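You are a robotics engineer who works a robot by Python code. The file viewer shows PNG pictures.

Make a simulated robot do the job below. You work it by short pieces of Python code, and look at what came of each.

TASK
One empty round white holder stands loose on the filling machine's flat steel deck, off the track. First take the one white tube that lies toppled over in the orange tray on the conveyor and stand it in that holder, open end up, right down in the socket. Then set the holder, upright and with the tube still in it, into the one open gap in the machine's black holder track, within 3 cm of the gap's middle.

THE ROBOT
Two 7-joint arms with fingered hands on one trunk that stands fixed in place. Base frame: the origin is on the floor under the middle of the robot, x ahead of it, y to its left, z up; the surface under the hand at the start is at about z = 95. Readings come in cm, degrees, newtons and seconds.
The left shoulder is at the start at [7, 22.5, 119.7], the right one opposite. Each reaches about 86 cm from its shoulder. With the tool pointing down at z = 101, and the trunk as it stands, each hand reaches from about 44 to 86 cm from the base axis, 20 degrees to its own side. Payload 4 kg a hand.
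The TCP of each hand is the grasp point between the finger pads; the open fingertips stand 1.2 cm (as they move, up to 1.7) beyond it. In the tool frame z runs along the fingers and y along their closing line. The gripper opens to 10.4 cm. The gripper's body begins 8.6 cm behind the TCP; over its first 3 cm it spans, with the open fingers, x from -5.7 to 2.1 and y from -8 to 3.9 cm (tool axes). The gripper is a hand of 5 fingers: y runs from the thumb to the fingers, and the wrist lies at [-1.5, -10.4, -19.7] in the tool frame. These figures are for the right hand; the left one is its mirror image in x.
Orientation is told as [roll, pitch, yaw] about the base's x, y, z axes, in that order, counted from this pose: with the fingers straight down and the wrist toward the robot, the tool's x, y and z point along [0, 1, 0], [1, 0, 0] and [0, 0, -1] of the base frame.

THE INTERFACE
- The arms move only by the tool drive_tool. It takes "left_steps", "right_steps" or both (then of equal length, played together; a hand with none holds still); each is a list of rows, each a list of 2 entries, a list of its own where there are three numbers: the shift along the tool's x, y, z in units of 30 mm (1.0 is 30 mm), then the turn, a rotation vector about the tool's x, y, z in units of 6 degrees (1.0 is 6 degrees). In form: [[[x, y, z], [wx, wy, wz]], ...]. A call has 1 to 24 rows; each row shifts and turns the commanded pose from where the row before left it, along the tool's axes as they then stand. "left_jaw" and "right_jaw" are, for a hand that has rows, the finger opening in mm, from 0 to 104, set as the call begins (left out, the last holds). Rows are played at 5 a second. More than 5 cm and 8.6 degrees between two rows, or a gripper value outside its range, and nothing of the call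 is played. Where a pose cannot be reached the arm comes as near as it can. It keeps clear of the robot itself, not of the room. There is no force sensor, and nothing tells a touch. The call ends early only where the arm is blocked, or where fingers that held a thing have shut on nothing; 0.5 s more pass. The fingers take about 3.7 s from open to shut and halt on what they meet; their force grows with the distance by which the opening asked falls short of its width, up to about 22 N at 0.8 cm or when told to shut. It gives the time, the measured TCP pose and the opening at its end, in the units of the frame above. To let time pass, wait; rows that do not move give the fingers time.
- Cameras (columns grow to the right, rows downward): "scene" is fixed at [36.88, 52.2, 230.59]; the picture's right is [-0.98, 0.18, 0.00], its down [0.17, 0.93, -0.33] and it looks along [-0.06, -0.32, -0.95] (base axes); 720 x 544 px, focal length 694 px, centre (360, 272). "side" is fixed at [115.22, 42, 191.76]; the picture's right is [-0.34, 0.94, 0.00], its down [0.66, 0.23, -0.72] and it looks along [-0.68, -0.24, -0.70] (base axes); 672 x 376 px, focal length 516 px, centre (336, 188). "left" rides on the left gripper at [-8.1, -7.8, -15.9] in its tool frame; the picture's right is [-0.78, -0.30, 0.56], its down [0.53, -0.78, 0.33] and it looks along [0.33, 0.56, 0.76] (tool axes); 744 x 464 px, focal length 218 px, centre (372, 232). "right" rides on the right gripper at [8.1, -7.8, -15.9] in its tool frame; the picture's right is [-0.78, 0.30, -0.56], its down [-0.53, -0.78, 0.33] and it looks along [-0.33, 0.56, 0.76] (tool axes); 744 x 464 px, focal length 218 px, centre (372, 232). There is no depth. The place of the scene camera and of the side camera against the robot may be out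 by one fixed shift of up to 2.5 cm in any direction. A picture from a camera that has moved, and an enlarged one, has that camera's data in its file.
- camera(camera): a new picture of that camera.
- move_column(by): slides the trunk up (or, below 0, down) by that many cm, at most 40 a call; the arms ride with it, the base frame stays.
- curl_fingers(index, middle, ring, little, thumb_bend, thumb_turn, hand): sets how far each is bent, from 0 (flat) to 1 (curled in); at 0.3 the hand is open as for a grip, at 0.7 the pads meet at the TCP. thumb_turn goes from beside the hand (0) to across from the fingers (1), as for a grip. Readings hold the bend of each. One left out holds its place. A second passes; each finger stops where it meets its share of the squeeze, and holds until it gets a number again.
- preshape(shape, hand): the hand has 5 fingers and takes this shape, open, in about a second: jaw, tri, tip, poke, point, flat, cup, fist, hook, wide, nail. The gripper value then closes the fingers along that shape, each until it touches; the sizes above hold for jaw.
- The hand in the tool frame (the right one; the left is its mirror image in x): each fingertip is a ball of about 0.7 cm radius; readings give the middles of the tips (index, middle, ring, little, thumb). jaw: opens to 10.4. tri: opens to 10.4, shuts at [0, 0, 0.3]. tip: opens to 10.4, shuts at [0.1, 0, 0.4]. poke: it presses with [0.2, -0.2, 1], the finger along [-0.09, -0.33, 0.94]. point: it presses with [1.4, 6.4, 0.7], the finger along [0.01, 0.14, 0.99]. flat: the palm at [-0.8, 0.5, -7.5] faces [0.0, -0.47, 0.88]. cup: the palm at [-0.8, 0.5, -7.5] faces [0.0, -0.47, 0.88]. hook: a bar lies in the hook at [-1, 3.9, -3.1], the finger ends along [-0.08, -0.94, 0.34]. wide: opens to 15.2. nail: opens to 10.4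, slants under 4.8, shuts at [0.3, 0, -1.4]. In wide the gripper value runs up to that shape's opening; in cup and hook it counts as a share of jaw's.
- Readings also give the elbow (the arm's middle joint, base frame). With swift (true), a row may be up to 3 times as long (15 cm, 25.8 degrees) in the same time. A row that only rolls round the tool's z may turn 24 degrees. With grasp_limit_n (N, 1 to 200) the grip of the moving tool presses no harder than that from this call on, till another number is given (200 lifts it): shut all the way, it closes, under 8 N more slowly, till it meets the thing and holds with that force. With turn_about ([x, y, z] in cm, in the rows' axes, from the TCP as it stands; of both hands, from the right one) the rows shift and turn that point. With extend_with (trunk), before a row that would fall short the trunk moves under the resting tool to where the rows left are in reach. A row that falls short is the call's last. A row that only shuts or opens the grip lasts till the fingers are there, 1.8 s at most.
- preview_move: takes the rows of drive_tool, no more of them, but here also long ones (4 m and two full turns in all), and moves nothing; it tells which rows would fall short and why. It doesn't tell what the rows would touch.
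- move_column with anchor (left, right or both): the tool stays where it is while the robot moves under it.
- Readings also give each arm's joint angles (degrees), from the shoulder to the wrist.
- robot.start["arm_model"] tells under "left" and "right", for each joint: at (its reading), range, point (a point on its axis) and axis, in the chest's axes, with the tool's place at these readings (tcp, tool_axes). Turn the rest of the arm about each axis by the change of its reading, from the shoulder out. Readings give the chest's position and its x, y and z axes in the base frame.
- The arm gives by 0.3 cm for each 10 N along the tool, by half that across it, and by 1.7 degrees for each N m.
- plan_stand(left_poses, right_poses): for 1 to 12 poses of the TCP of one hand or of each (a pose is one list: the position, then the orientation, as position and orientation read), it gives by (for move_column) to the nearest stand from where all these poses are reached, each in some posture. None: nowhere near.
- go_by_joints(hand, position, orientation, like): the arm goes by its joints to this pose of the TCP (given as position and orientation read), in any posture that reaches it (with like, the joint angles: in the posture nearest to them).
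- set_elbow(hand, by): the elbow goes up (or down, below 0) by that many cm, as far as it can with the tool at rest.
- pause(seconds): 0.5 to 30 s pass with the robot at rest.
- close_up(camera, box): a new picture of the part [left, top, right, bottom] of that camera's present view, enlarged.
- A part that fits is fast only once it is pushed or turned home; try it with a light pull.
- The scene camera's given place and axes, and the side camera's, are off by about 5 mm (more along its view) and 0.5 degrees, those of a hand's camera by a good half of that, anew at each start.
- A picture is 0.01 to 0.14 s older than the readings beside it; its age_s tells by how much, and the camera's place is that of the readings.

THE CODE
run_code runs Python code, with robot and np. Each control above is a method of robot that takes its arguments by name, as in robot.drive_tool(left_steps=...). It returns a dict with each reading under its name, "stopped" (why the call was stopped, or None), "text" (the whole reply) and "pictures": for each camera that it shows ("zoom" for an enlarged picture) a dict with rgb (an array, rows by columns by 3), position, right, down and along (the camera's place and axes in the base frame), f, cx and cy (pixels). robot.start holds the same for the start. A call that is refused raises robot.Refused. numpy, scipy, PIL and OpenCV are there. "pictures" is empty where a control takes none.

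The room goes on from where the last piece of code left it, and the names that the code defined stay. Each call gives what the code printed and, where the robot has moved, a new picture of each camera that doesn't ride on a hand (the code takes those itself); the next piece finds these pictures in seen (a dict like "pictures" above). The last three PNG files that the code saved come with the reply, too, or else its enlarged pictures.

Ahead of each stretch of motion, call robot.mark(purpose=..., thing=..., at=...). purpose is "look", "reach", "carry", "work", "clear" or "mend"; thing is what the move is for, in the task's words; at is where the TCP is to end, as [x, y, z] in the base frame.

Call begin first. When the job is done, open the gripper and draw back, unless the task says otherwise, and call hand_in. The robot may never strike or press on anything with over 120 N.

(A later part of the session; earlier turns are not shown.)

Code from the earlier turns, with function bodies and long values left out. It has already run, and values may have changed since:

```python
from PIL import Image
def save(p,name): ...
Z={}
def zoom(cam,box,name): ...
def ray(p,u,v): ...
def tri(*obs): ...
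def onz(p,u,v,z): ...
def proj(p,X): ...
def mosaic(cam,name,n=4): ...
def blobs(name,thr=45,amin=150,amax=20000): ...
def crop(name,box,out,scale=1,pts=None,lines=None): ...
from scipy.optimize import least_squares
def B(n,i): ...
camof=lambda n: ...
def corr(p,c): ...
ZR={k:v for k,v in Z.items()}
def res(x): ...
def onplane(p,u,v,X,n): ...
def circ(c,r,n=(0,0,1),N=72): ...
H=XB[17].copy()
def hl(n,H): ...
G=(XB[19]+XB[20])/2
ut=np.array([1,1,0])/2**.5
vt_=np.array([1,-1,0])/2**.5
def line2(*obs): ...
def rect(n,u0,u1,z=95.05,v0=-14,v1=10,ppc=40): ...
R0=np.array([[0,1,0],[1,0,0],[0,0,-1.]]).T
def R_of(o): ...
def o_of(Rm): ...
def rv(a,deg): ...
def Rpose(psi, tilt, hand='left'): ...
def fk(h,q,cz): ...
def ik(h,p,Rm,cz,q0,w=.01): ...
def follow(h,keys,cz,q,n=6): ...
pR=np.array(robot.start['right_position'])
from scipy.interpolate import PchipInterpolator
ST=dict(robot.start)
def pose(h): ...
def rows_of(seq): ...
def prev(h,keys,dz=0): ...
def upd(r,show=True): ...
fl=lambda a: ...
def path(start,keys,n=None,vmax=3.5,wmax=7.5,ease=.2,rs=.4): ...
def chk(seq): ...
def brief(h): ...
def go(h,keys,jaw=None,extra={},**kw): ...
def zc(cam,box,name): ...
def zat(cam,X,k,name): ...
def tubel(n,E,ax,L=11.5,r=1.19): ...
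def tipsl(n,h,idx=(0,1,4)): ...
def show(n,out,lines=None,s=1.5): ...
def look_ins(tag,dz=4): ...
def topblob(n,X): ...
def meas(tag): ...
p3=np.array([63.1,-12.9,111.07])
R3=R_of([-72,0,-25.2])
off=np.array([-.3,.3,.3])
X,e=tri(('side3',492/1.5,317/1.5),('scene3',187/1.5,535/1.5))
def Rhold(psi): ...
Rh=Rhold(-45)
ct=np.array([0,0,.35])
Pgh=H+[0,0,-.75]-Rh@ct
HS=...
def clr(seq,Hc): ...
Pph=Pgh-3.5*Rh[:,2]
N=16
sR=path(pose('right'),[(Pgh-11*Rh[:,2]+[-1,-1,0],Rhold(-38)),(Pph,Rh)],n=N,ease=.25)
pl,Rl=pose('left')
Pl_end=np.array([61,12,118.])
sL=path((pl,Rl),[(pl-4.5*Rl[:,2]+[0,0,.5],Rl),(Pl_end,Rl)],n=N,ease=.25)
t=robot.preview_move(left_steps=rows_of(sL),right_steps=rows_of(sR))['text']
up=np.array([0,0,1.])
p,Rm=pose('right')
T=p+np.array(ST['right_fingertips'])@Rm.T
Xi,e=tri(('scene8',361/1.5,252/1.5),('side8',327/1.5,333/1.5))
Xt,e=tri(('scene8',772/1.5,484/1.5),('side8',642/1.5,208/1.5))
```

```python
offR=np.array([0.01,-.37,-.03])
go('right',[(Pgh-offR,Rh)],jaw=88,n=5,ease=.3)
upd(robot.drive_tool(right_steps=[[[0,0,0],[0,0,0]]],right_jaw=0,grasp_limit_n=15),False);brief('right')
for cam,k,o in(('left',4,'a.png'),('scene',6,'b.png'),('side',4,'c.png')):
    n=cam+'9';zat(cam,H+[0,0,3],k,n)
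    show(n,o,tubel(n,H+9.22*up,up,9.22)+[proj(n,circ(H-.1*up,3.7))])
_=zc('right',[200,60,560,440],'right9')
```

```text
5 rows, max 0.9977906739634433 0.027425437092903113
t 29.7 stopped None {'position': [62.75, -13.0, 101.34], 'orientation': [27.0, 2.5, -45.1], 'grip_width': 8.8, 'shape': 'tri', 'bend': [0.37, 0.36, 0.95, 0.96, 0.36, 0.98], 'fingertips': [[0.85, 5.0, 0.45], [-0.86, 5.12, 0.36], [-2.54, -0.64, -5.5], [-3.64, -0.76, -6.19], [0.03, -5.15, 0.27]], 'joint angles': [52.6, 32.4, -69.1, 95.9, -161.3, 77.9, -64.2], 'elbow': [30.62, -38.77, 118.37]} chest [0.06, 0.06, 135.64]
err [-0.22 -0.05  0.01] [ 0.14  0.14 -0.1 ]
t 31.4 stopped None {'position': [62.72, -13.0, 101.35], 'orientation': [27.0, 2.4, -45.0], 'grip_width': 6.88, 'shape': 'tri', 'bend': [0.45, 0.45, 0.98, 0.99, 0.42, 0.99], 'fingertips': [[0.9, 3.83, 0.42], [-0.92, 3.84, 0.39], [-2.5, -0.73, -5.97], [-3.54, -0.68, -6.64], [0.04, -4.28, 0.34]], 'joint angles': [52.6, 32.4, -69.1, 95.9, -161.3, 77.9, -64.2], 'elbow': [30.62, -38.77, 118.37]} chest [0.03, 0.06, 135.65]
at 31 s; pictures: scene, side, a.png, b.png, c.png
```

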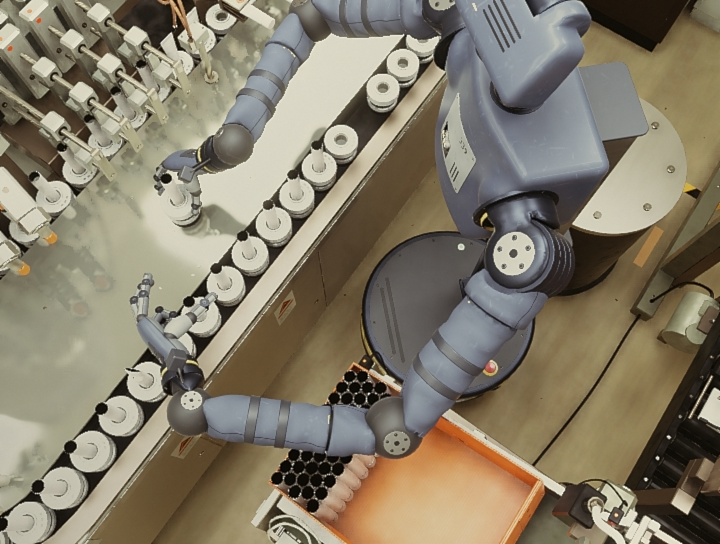

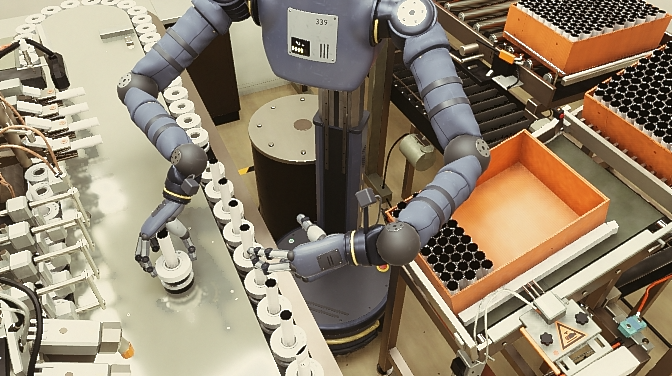

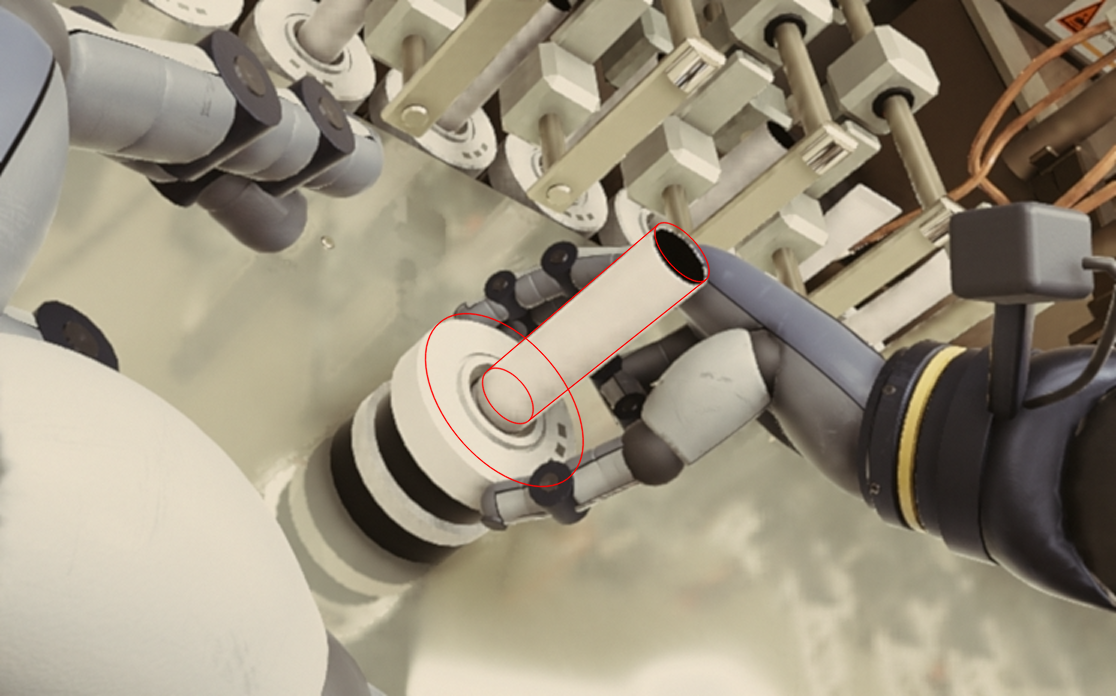

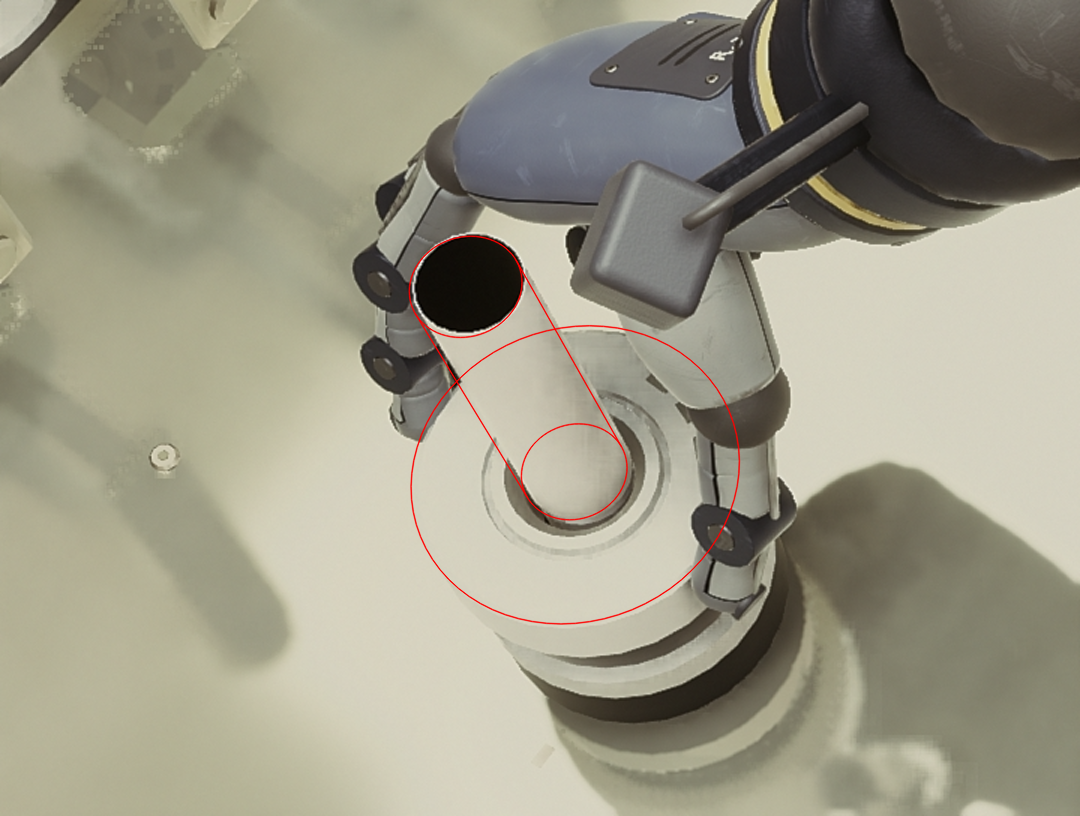

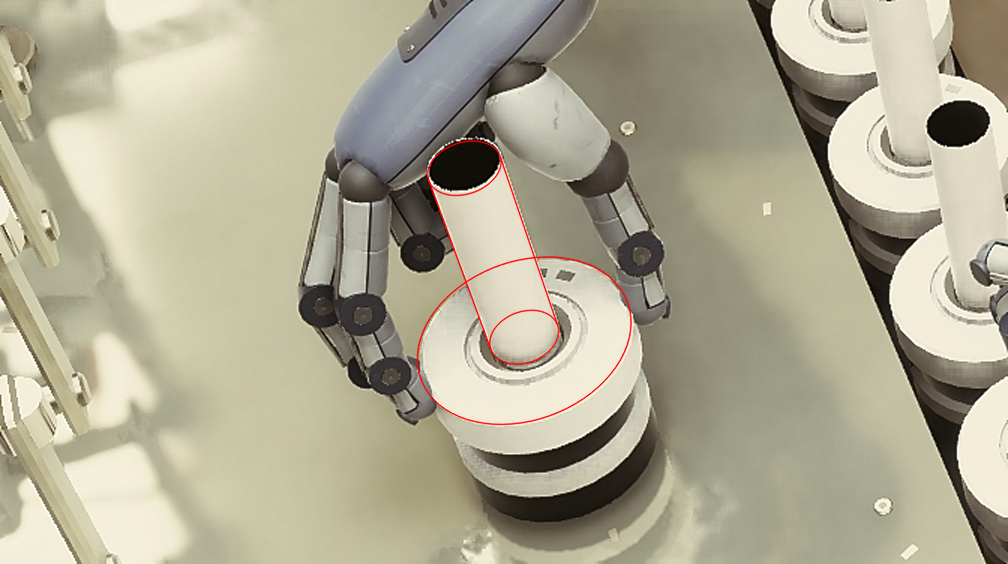

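```python
p0,R0h=pose('right')
Ht=R0h.T@(H+[-.04,0,0]-(p0+offR));ht=R0h.T@up;print(Ht,ht)
def uv(u,v,z): return np.r_[G[:2],0]+u*ut+v*vt_+[0,0,z]
def UV(X): X=np.asarray(X);return np.array([(X-G)@ut,(X-G)@vt_,X[2]])
print(UV(H))
def carry(yk):
    k=np.arange(25)
    u=PchipInterpolator([0,2,4,10,16,20,23,24],[41.4,41.4,40,26,10.5,3,.15,0])(k)
    v=PchipInterpolator([0,2,4,10,16,20,23,24],[16.6,16.6,16.6,15.5,10.5,4.2,.35,0])(k)
    z=PchipInterpolator([0,1,2,4,6,20,24],[0,.35,1.1,2.4,2.8,2.8,2.0])(k)+H[2]
    y=PchipInterpolator(*yk)(k)
    s=[]
    for i in k:
        Rm=rv(up,y[i])@R0h;s.append((uv(u[i],v[i],z[i])-Rm@Ht-offR,Rm))
    d=p0-s[0][0]
    return [(p+d*(1-i/24),Rm) for i,(p,Rm) in enumerate(s)]
for yk in [([0,2,4,22,24],[0,0,-7,-122,-129]),([0,4,7,22,24],[0,0,-7,-122,-129])]:
    sC=carry(yk);chk(sC)
    print(robot.preview_move(right_steps=rows_of(sC))['text'])
    q=np.array(ST['right_joint angles'])
    for p,Rm in sC[::3]+[(sC[-1][0]-[0,0,8.7],sC[-1][1])]:
        q,e=ik('right',p,Rm,135.6,q);J=fk('right',q,135.6)[2]
        print(UV(p).round(1),'elbow',J[3].round(0),'wrist',J[5].round(0),q.round(0),round(e,2))
```

```text
[ 0.5   0.08 -0.22] [ 0.45 -0.04 -0.89]
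[ 41.45  16.6  101.74]
24 rows, max 2.814883071548339 7.471983668738106
every row is in reach
right fingertips at the last pose, as now bent (base frame): [[18.4, -31.4, 103.1], [18.3, -29.8, 102.3], [22.1, -25.0, 107.5], [22.0, -23.8, 107.5], [26.5, -29.7, 103.1]]
[ 41.3  16.2 101.4] elbow [ 30. -39. 119.] wrist [ 49. -13. 119.] [  53.   32.  -69.   96. -161.   78.  -64.] 0.0
[ 40.9  16.2 103.2] elbow [ 31. -39. 119.] wrist [ 48. -13. 121.] [  54.   33.  -68.   98. -161.   82.  -63.] 0.0
[ 36.6  16.  104.2] elbow [ 30. -39. 118.] wrist [ 46. -13. 121.] [  51.   34.  -66.  105. -164.   97.  -52.] 0.01
[ 28.6  15.2 104.2] elbow [ 28. -41. 118.] wrist [ 41. -13. 121.] [  47.   37.  -65.  114. -164.  113.  -36.] 0.01
[ 20.9  13.8 104.2] elbow [ 31. -44. 128.] wrist [ 39. -14. 121.] [  74.   43. -100.  120. -133.  115.    9.] 0.06
[ 13.1  11.  104.2] elbow [ 31. -44. 131.] wrist [ 36. -15. 121.] [  82.   45. -110.  125. -113.  115.   38.] 0.02
[  6.7   6.9 104.2] elbow [ 29. -46. 131.] wrist [ 34. -17. 121.] [  79.   49. -109.  130. -101.  115.   61.] 0.01
[  2.3   2.2 104.1] elbow [ 28. -48. 130.] wrist [ 31. -18. 121.] [  76.   53. -108.  134.  -92.  111.   80.] 0.01
[  0.5  -0.5 103.4] elbow [ 26. -48. 129.] wrist [ 31. -19. 121.] [  73.   55. -107.  135.  -89.  106.   89.] 0.0
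[ 0.5 -0.5 94.6] elbow [ 27. -47. 125.] wrist [ 31. -19. 112.] [  64.   50. -112.  124. -100.   98.   85.] 0.01
24 rows, max 2.817128638063589 9.594583786429784
every row is in reach
right fingertips at the last pose, as now bent (base frame): [[18.4, -31.4, 103.1], [18.3, -29.8, 102.3], [22.1, -25.0, 107.5], [22.0, -23.8, 107.5], [26.5, -29.7, 103.1]]
[ 41.3  16.2 101.4] elbow [ 30. -39. 119.] wrist [ 49. -13. 119.] [  53.   32.  -69.   96. -161.   78.  -64.] 0.0
[ 40.9  16.2 103.2] elbow [ 30. -39. 119.] wrist [ 48. -14. 121.] [  54.   34.  -68.   99. -160.   80.  -65.] 0.0
[ 36.5  16.  104.2] elbow [ 28. -42. 120.] wrist [ 45. -16. 121.] [  52.   39.  -67.  107. -160.   85.  -61.] 0.0
[ 28.6  15.3 104.2] elbow [ 25. -45. 120.] wrist [ 39. -18. 121.] [  46.   47.  -66.  120. -163.   97.  -49.] 0.01
[ 20.8  13.9 104.2] elbow [ 24. -46. 120.] wrist [ 35. -17. 121.] [  47.   49.  -71.  127. -159.  115.  -24.] 0.04
[ 13.   11.  104.2] elbow [ 30. -46. 131.] wrist [ 33. -16. 121.] [  80.   48. -111.  131. -124.  115.   28.] 0.06
[  6.7   6.9 104.2] elbow [ 29. -46. 131.] wrist [ 32. -17. 121.] [  80.   49. -111.  132. -104.  115.   58.] 0.01
[  2.3   2.2 104.1] elbow [ 28. -48. 130.] wrist [ 31. -18. 121.] [  77.   53. -109.  135.  -92.  110.   80.] 0.01
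[  0.5  -0.5 103.4] elbow [ 27. -48. 129.] wrist [ 31. -19. 121.] [  74.   55. -108.  135.  -88.  105.   89.] 0.0
[ 0.5 -0.5 94.6] elbow [ 27. -47. 125.] wrist [ 31. -19. 112.] [  65.   50. -114.  124. -100.   97.   85.] 0.01
at 31 s; pictures: scene, side
```

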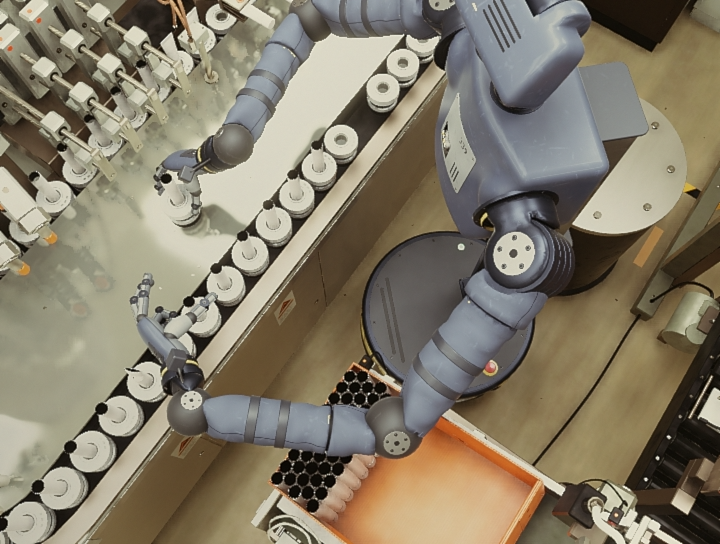

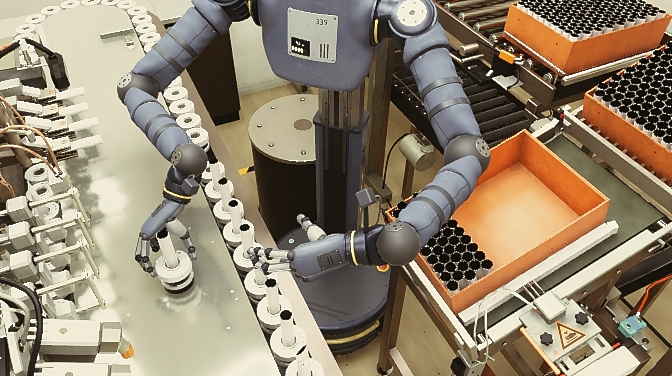

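```python
sC=carry(([0,2,4,22,24],[0,0,-7,-122,-129]))
robot.mark(purpose='carry',thing='round white holder with the tube',at=fl(sC[-1][0]-[0,0,8.7]))
upd(robot.drive_tool(right_steps=rows_of(sC)),False);brief('right');print(sC[-1][0],o_of(sC[-1][1]))
p,Rm=pose('right');Hm=p+offR+Rm@Ht;hm=Rm@ht
for cam,k,o in(('right',2,'a.png'),('scene',5,'b.png'),('side',4,'c.png')):
    n=cam+'10';zat(cam,Hm+[0,0,0],k,n)
    show(n,o,tubel(n,Hm+9.22*hm,hm,9.22)+[proj(n,circ(Hm-.1*hm,3.7,hm))])
```

```text
t 36.6 stopped None {'position': [22.22, -29.89, 103.17], 'orientation': [27.1, 2.4, -174.2], 'grip_width': 6.82, 'shape': 'tri', 'bend': [0.46, 0.46, 1.0, 1.0, 0.42, 0.99], 'fingertips': [[0.9, 3.81, 0.39], [-0.92, 3.84, 0.39], [-2.51, -0.41, -6.61], [-3.71, -0.58, -7.11], [0.04, -4.28, 0.34]], 'joint angles': [83.7, 51.3, -120.1, 134.0, -86.6, 97.6, 89.1], 'elbow': [28.63, -46.92, 132.85]} chest [-0.01, -0.1, 135.91]
[ 22.09 -30.05 103.35] [  27.     2.4 -174. ]
at 37 s; pictures: scene, side, a.png, b.png, c.png
```

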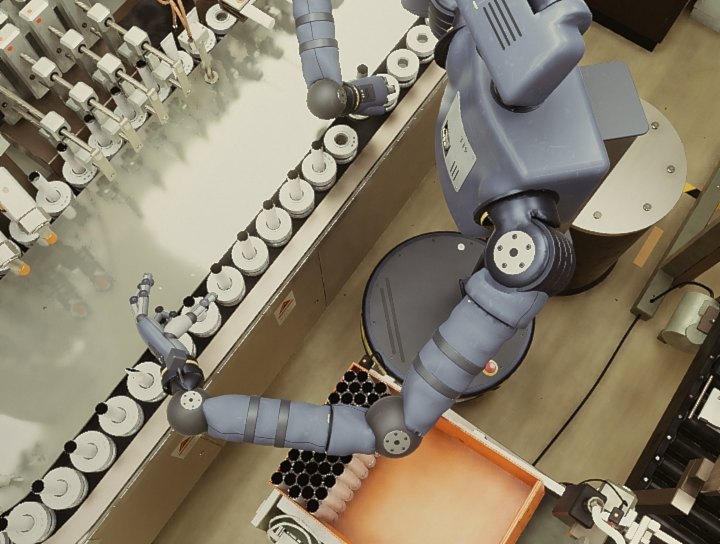

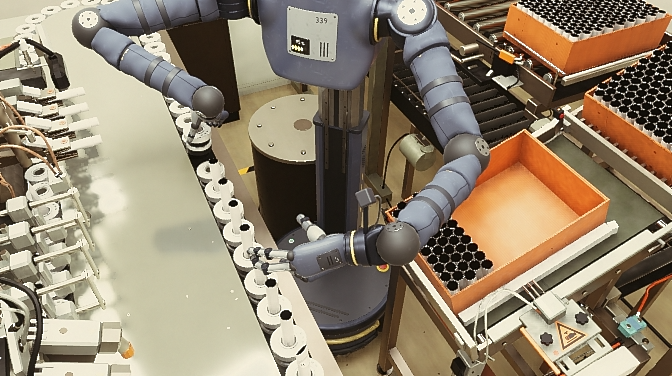

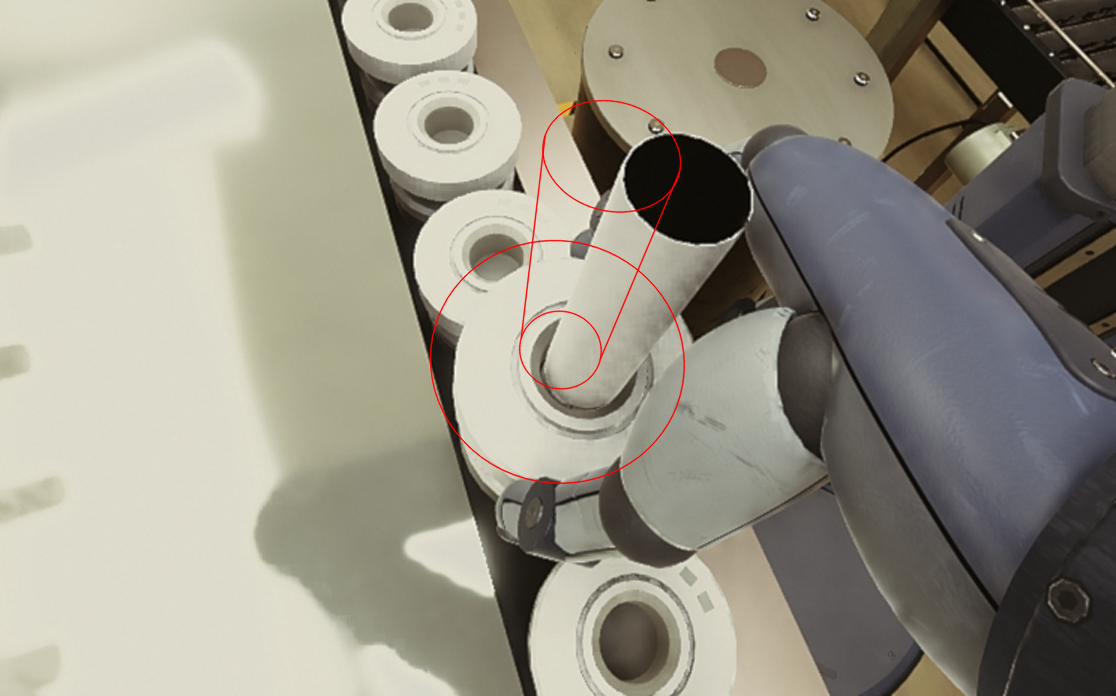

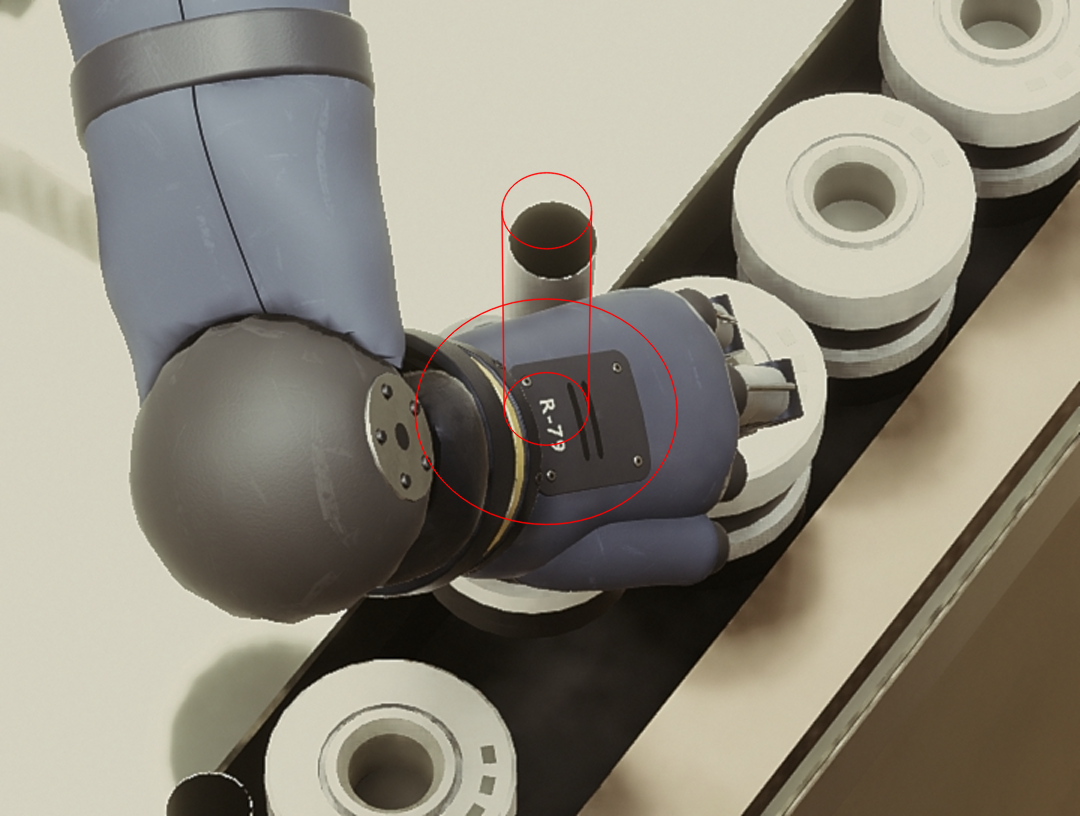

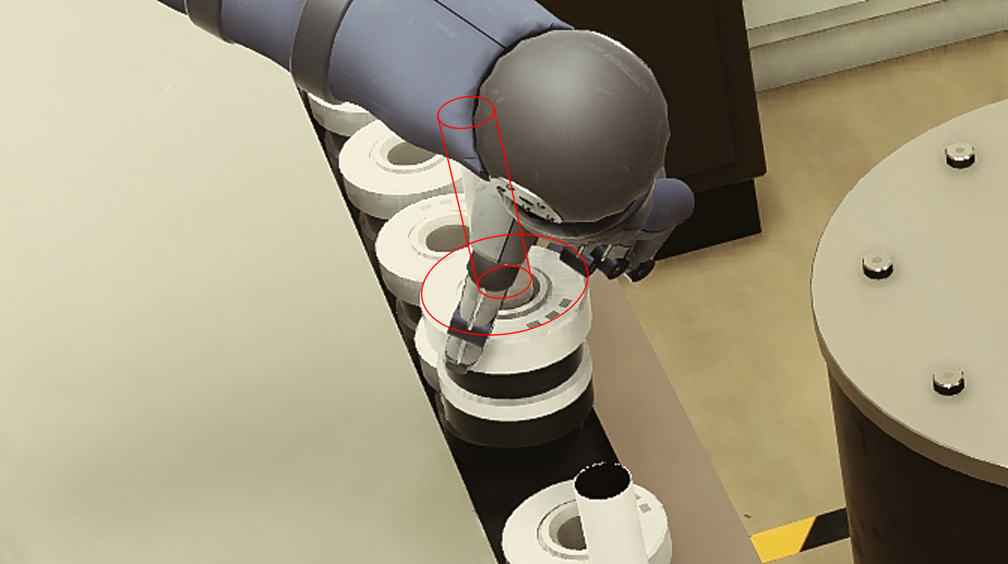

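```python
Z['right10r']=dict(Z['right10'])
pts=[(uv(8.14,0,95.02),(635.5,639)),(uv(-16.28,0,95.02),(449,122)),(uv(-24.42,0,95.02),(409,13)),(uv(-8.14,0,95.02),(496,258))]
edge=[(329,0),(408,290),(524,695)]
def f(c):
    P_=corr(Z['right10r'],c);r=list(c/np.array([.5,.5,.5,.4,.4,.4]))
    for X,u in pts: r+=list(proj(P_,X)-np.array(u)/1.5)
    for u in edge: r.append((UV(onz(P_,u[0]/1.5,u[1]/1.5,95.05))[1]-4.13)/.05)
    return r
s=least_squares(f,np.zeros(6));cR=s.x;print(cR,s.fun)
zc('right',[200,60,560,440],'right11');zat('right',Hm,3,'right12');zat('side',Hm+[0,0,-3],7,'side12');zat('scene',Hm,7,'scene12')
for n in('right10','right11','right12'): Z[n]=corr(Z[n],cR)
Image.fromarray(np.hstack([Z['right9']['rgb'][:,150:600],Z['right11']['rgb'][:,150:600]])).resize((1350,696)).save('a.png')
Hc,e=tri(('right10',582/1.5,368/1.5),('side10',507/1.5,293/1.5));print(UV(Hc),e)
Tc,e=tri(('right10',687/1.5,188/1.5),('scene10',552/1.5,239/1.5));print(UV(Tc),e,Tc-Hc)
def holl(n,Hc,h): return [proj(n,circ(Hc+dz*h,r,h)) for dz,r in [(0,2.1),(-1.8,3.7),(-6.68,3.2)]]
show('right12','b.png',holl('right12',Hc,up)+[proj('right12',circ(uv(u,0,95.02),2.1)) for u in(-8.14,8.14,-16.28)])
show('side12','c.png',holl('side12',Hc,up))
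```

```text
[ 0.18 -0.67  0.27  0.11 -0.34  0.22] [ 0.36 -1.34  0.54  0.26 -0.84  0.55 -0.71  0.87 -0.11  0.1   0.88  1.1   0.2  -2.22 -1.3   1.3  -0.06]
[  0.48   0.07 103.12] [0.04, 0.04]
[  0.71  -0.56 112.57] [0.02, 0.02] [-0.29  0.61  9.45]
at 37 s; pictures: a.png, b.png, c.png
```

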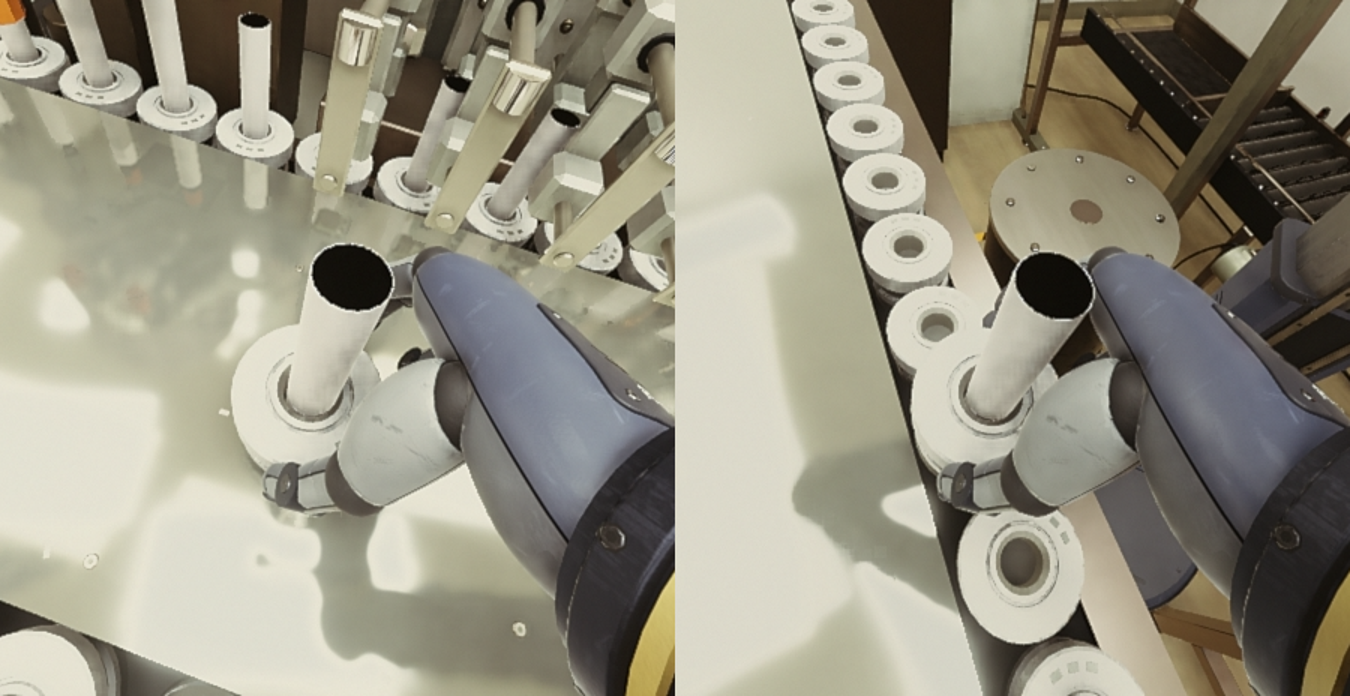

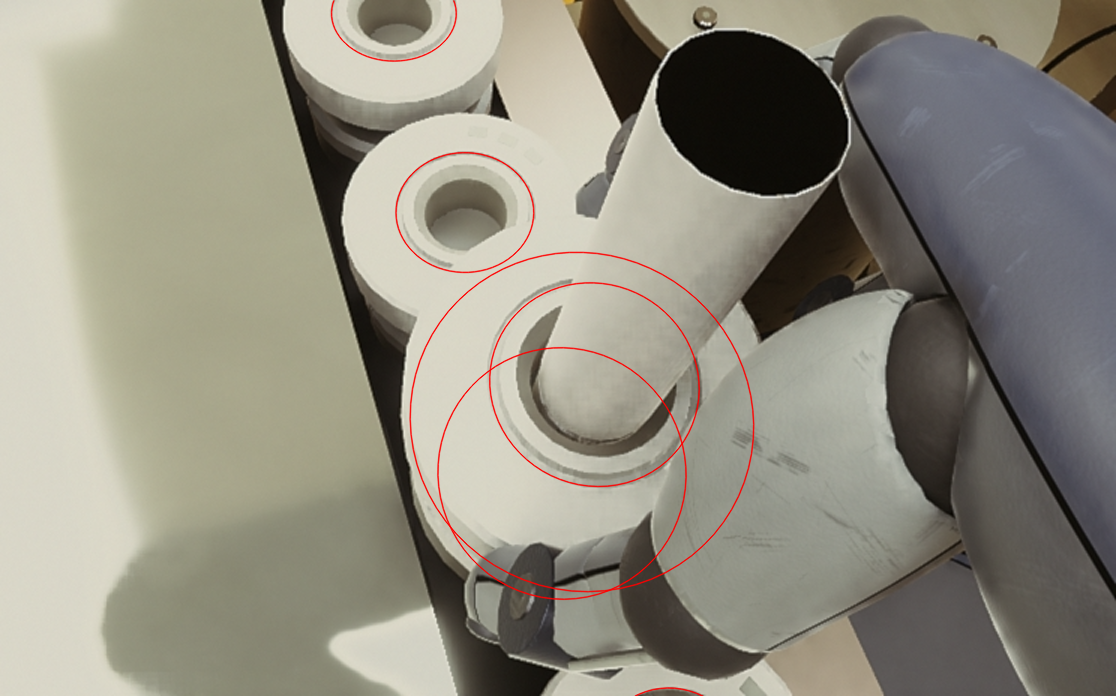

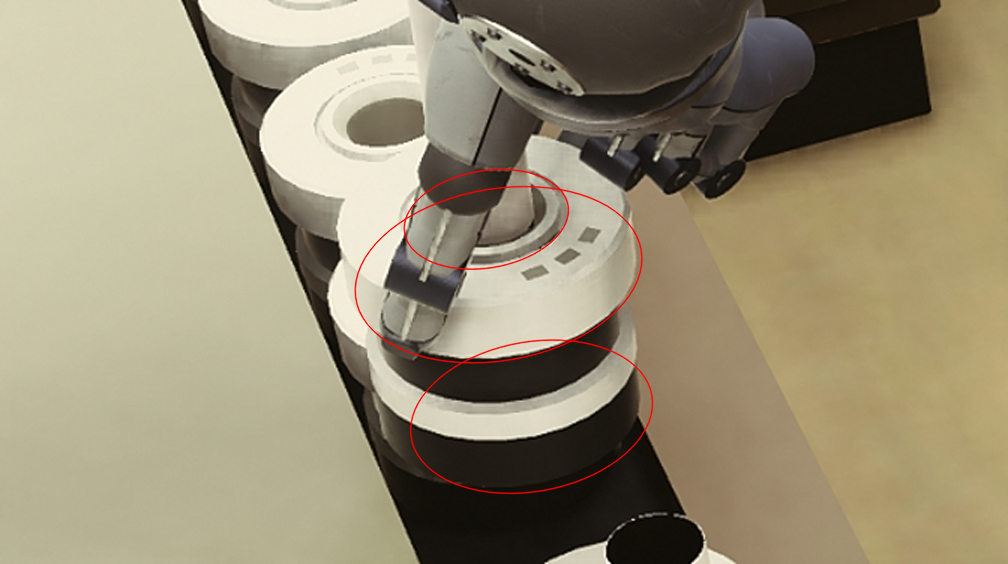

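```python
from scipy.ndimage import map_coordinates,gaussian_filter
def dist_to(n,Cc,pt):
    q=proj(n,Cc);d=np.linalg.norm(q-pt,axis=1);i=np.argmin(d[:-1]);t=q[i+1]-q[i-1 if i else -2];t/=np.linalg.norm(t)
    return (t[0]*(pt-q[i])[1]-t[1]*(pt-q[i])[0])/Z[n]['f']*np.linalg.norm(Cc[0]-Z[n]['position'])
# profile from start pictures
prof={}
cal={'groove':(0,2.05,[('l_hold',[(247,190),(400,101),(491,155),(340,238)]),('r_hold',[(350,122),(445,205),(380,249),(286,170)]),('s_hold',[(223,235),(305,160),(382,225),(300,303)])]),
'disc':(-1.8,3.7,[('l_hold',[(200,322),(305,340),(420,319)]),('r_hold',[(260,289),(375,332),(310,320)]),('d_hold',[(245,250),(295,257),(350,240)]),('s_hold',[(320,390),(400,361)])]),
'ring':(-4.6,3.45,[('l_hold',[(180,366),(290,398),(400,374),(460,338)]),('r_hold',[(230,290),(290,345),(360,363),(410,349)]),('d_hold',[(255,281),(305,296),(360,282),(400,243)]),('s_hold',[(280,412),(340,426),(420,396),(465,338)])]),
'rim':(-.15,3.7,[('r_hold',[(335,74),(501,215),(225,130)]),('l_hold',[(445,51),(592,130),(250,104)]),('d_hold',[(310,83),(220,125),(380,115)])])}
for k,(dz,r,obs) in cal.items():
    s=least_squares(lambda x:[dist_to(n,circ(H+x[0]*up,x[1],N=360),np.array(p,float)) for n,ps in obs for p in ps]+[.05*(x[0]-dz),.05*(x[1]-r)],[dz,r],diff_step=1e-3);prof[k]=s.x;print(k,s.x,np.abs(s.fun).max())
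obs=[('side12','disc',[(440,355),(490,359),(550,349),(600,325)]),('side12','ring',[(385,402),(420,429),(495,440),(570,423),(620,392)]),('side12','groove',[(565,208),(480,263),(401,225)]),
('scene10','ring',[(452,585),(480,603),(525,613),(570,606),(598,591)]),('right12','groove',[(490,375),(520,308),(570,281),(520,446),(590,477),(650,463),(699,390)]),('right12','rim',[(420,312),(470,252),(510,228),(600,217),(750,315)])]
def hp(x): h=np.array([x[3],x[4],1]);return Hc+x[:3],h/np.linalg.norm(h)
def f(x):
    c,h=hp(x-1);return [dist_to(n,circ(c+prof[k][0]*h,prof[k][1],h,360),np.array(p)/1.5) for n,k,ps in obs for p in ps]
s=least_squares(f,np.ones(5),diff_step=1e-4);Hf,hf=hp(s.x-1);print(UV(Hf),hf*100,np.degrees(np.arccos(hf[2])),s.fun,'base',UV(Hf-6.68*hf))
def holl(n,Hc,h): return [proj(n,circ(Hc+dz*h,r,h)) for dz,r in prof.values()]
show('right12','a.png',holl('right12',Hf,hf)+tubel('right12',Hf+9.22*hf,hf,9.22));show('side12','b.png',holl('side12',Hf,hf))
print('thumb',UV(tri(('right12',505/1.5,595/1.5),('side12',414/1.5,320/1.5))[0]),'IP',UV(tri(('right12',522/1.5,595/1.5),('side12',392/1.5,270/1.5))[0]))
```

```text
groove [-0.01  2.07] 0.2153108027457313
disc [-2.01  3.63] 0.12579347390550588
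ring [-4.98  3.34] 0.2193910182165095
rim [-0.1   3.62] 0.10681814789097233
[  0.43   0.1  103.31] [-5.02  4.32 99.78] 3.7971950175163327 [-0.02  0.02  0.04  0.06  0.03  0.03 -0.05 -0.1  -0.01 -0.01  0.08  0.05  0.04  0.07  0.05  0.01 -0.04  0.   -0.05 -0.    0.01 -0.04 -0.06  0.06
  0.06  0.02  0.04  0.03  0.09] base [ 0.46  0.54 96.65]
thumb [  3.65   2.92 103.  ] IP [  3.96   3.01 104.94]
at 37 s; pictures: a.png, b.png
```

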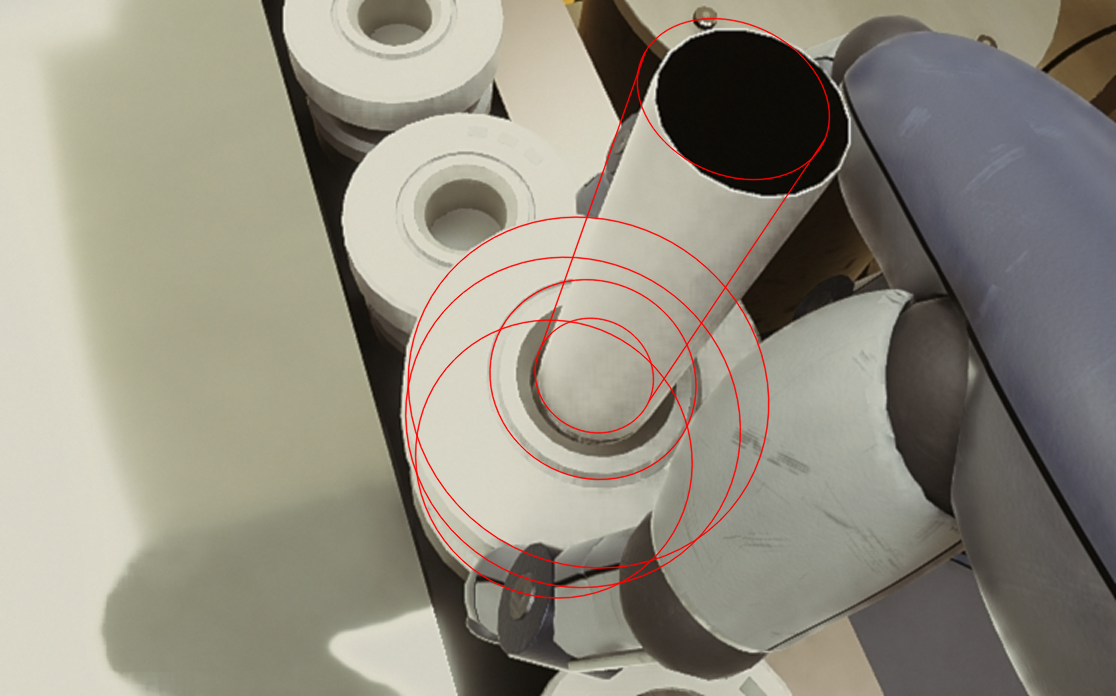

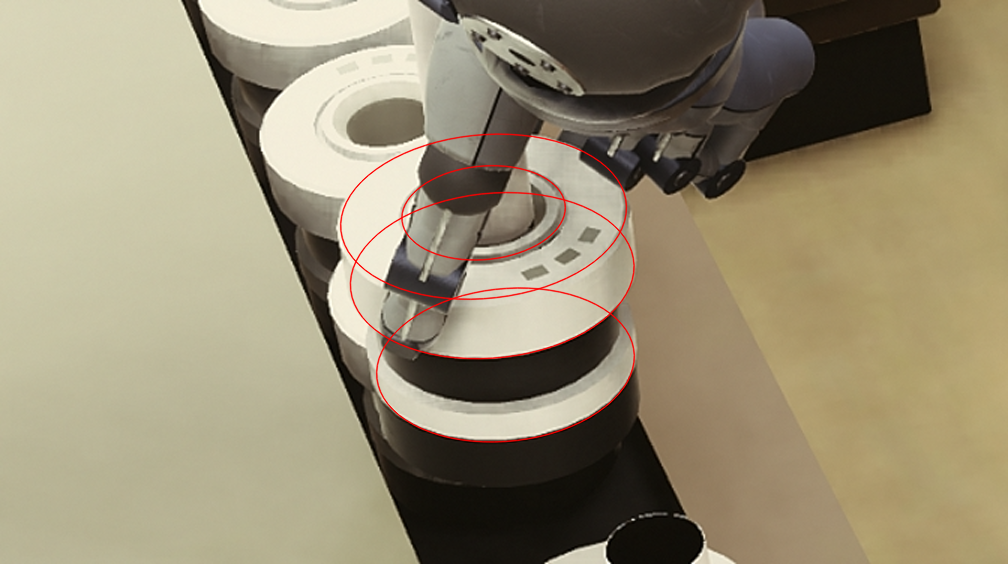

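```python
p,Rm=pose('right');Ht=Rm.T@(Hf-p);ht=Rm.T@hf
w=np.cross(hf,up);Rp=rv(w,np.degrees(np.arcsin(np.linalg.norm(w))))@Rm
go('right',[(uv(-.08,-.03,102.3)-Rp@Ht,Rp),(uv(-.08,-.03,96.9)-Rp@Ht,Rp)],n=8,vmax=1,wmax=2,ease=.25)
def look_gap(tag):
    global Hm,hm
    p,Rm=pose('right');Hm=p+Rm@Ht;hm=Rm@ht;print('model',UV(Hm),hm*100)
    for cam,k,o in(('right',2,'a.png'),('scene',7,'b.png'),('side',7,'c.png')):
        n=cam+tag;zat(cam,Hm,k,n)
        if cam=='right': Z[n]=corr(Z[n],cR)
        show(n,o,holl(n,Hm,hm)+[proj(n,circ(uv(u,0,95.02),2.07)) for u in(-8.14,8.14,-16.28)]+[proj(n,np.array([uv(-10,4.13,95.05),uv(8,4.13,95.05)]))])
look_gap('13')
```

```text
8 rows, max 1.304960572848302 1.8833728257793956
t 38.4 stopped None {'position': [21.73, -30.31, 96.76], 'orientation': [24.3, -0.1, -174.0], 'grip_width': 6.82, 'shape': 'tri', 'bend': [0.46, 0.46, 1.0, 1.0, 0.42, 0.99], 'fingertips': [[0.9, 3.81, 0.39], [-0.92, 3.84, 0.39], [-2.51, -0.41, -6.61], [-3.71, -0.58, -7.11], [0.04, -4.28, 0.34]], 'joint angles': [77.4, 49.6, -124.0, 126.6, -92.3, 91.1, 82.7], 'elbow': [28.95, -46.46, 129.65]} chest [0.01, -0.14, 135.57]
err [-0.03 -0.15 -0.03] [ 0.05 -0.11  0.25]
model [-0.21  0.06 96.87] [ -0.19  -0.1  100.  ]
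at 38 s; pictures: scene, side, a.png, b.png, c.png
```

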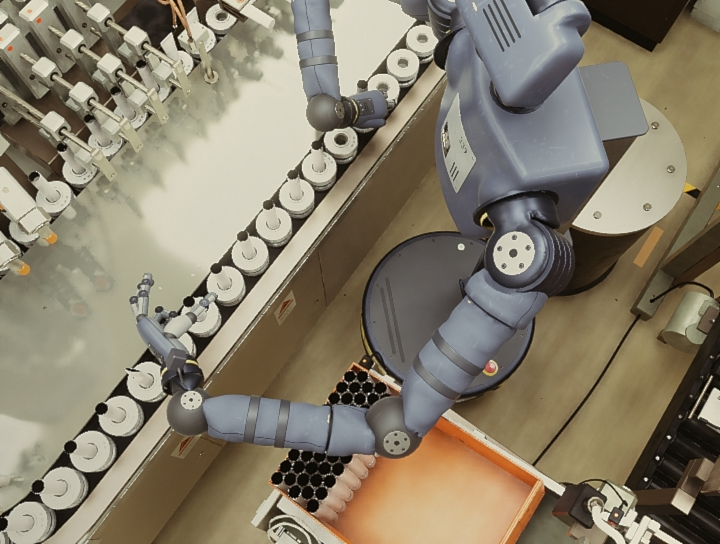

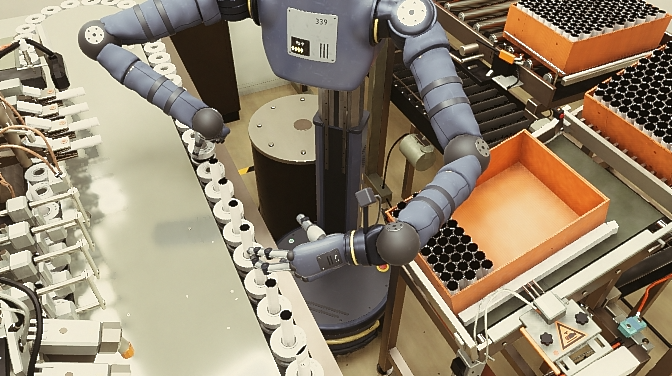

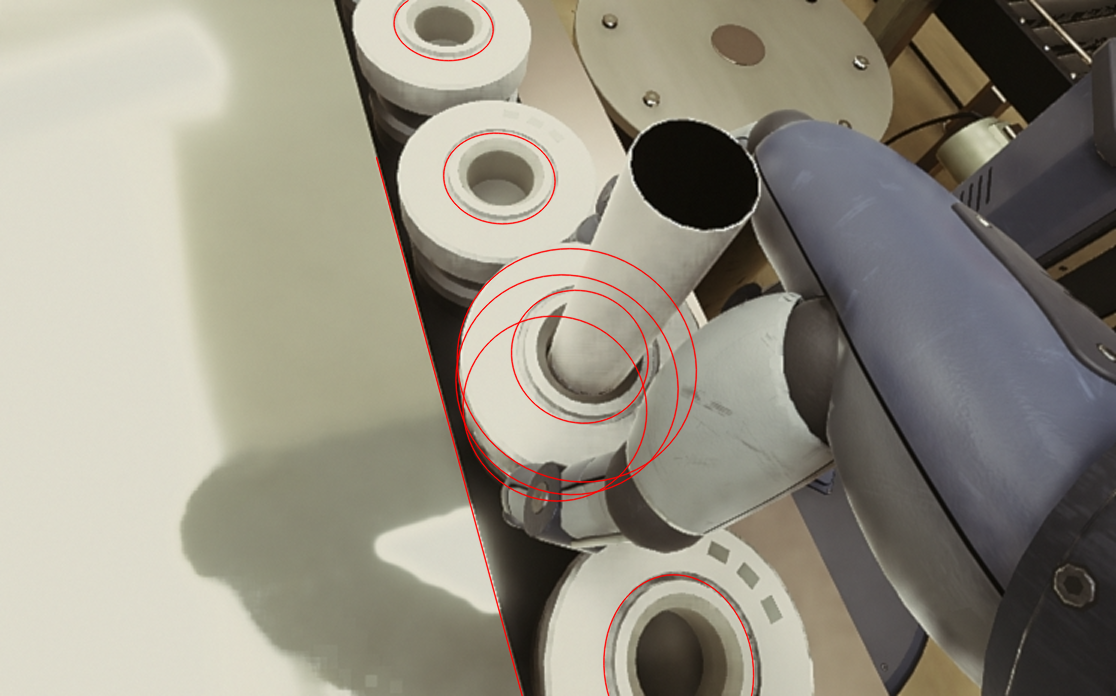

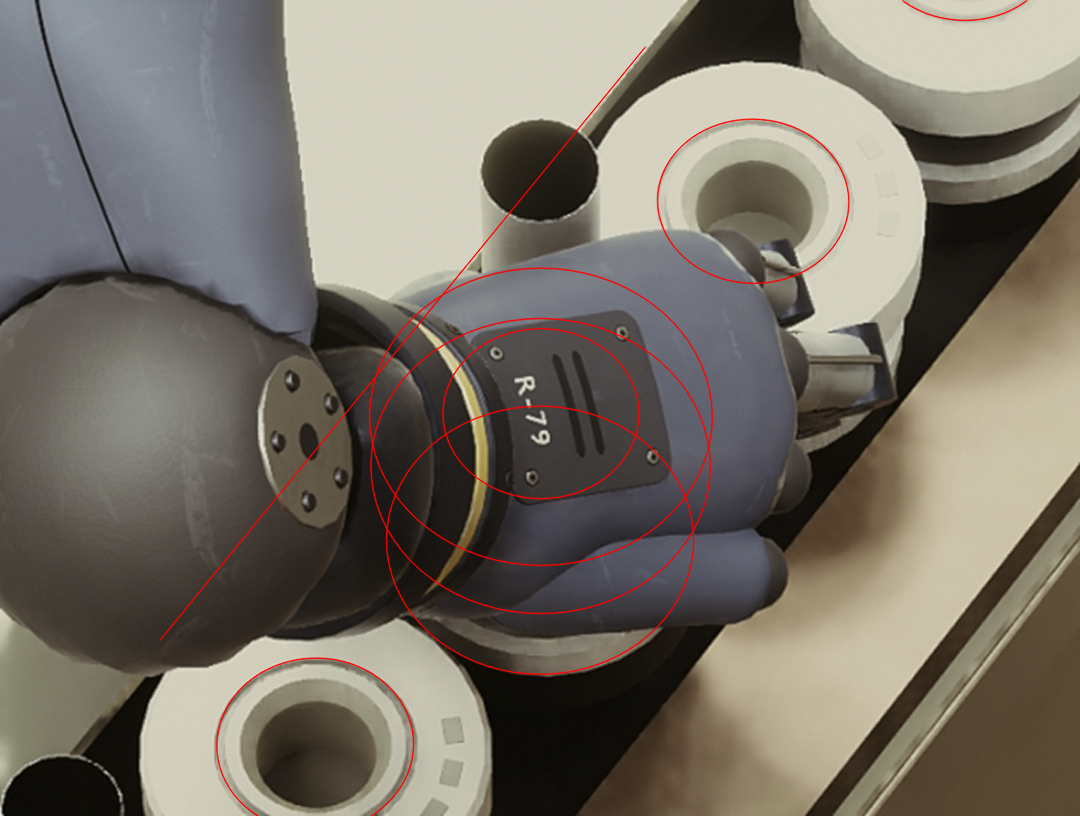

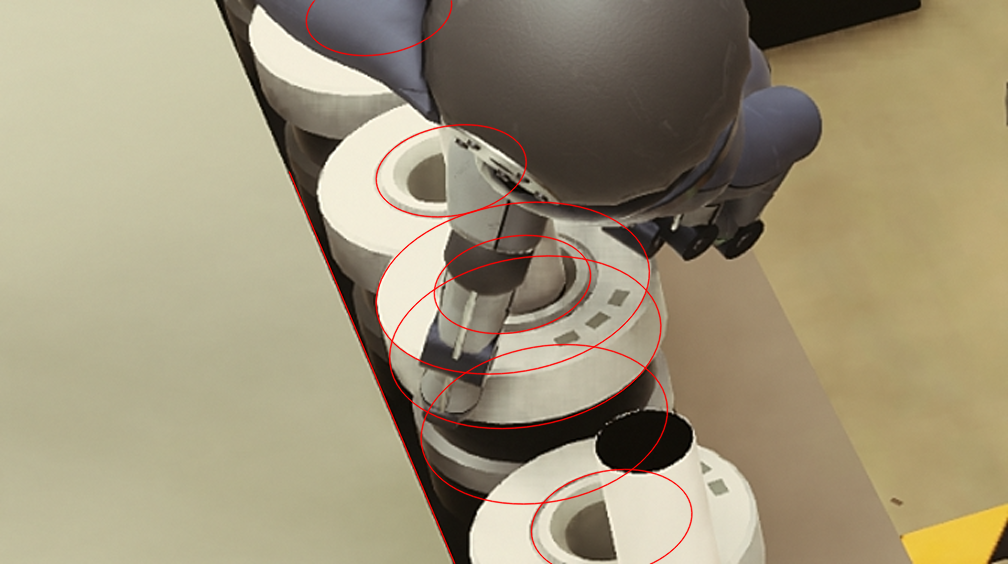

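```python
p,Rm=pose('right')
go('right',[(p+.1*ut+.04*vt_-1.98*up,Rm)],n=5,ease=.3)
look_gap('14')
```

```text
5 rows, max 0.5438264324364146 0.0
t 39.7 stopped None {'position': [21.93, -30.14, 94.76], 'orientation': [24.3, -0.2, -174.0], 'grip_width': 6.53, 'shape': 'tri', 'bend': [0.46, 0.46, 1.0, 1.0, 0.44, 0.99], 'fingertips': [[0.8, 3.84, 0.47], [-0.97, 3.84, 0.36], [-2.51, -0.41, -6.61], [-3.71, -0.58, -7.11], [0.1, -4.26, 0.19]], 'joint angles': [74.9, 48.2, -124.5, 123.5, -94.1, 89.4, 81.8], 'elbow': [28.96, -45.99, 128.66]} chest [0.03, -0.11, 135.57]
err [ 0.1   0.13 -0.02] [-0.01  0.1   0.  ]
model [ 0.05  0.08 94.87] [ -0.01  -0.08 100.  ]
at 40 s; pictures: scene, side, a.png, b.png, c.png
```

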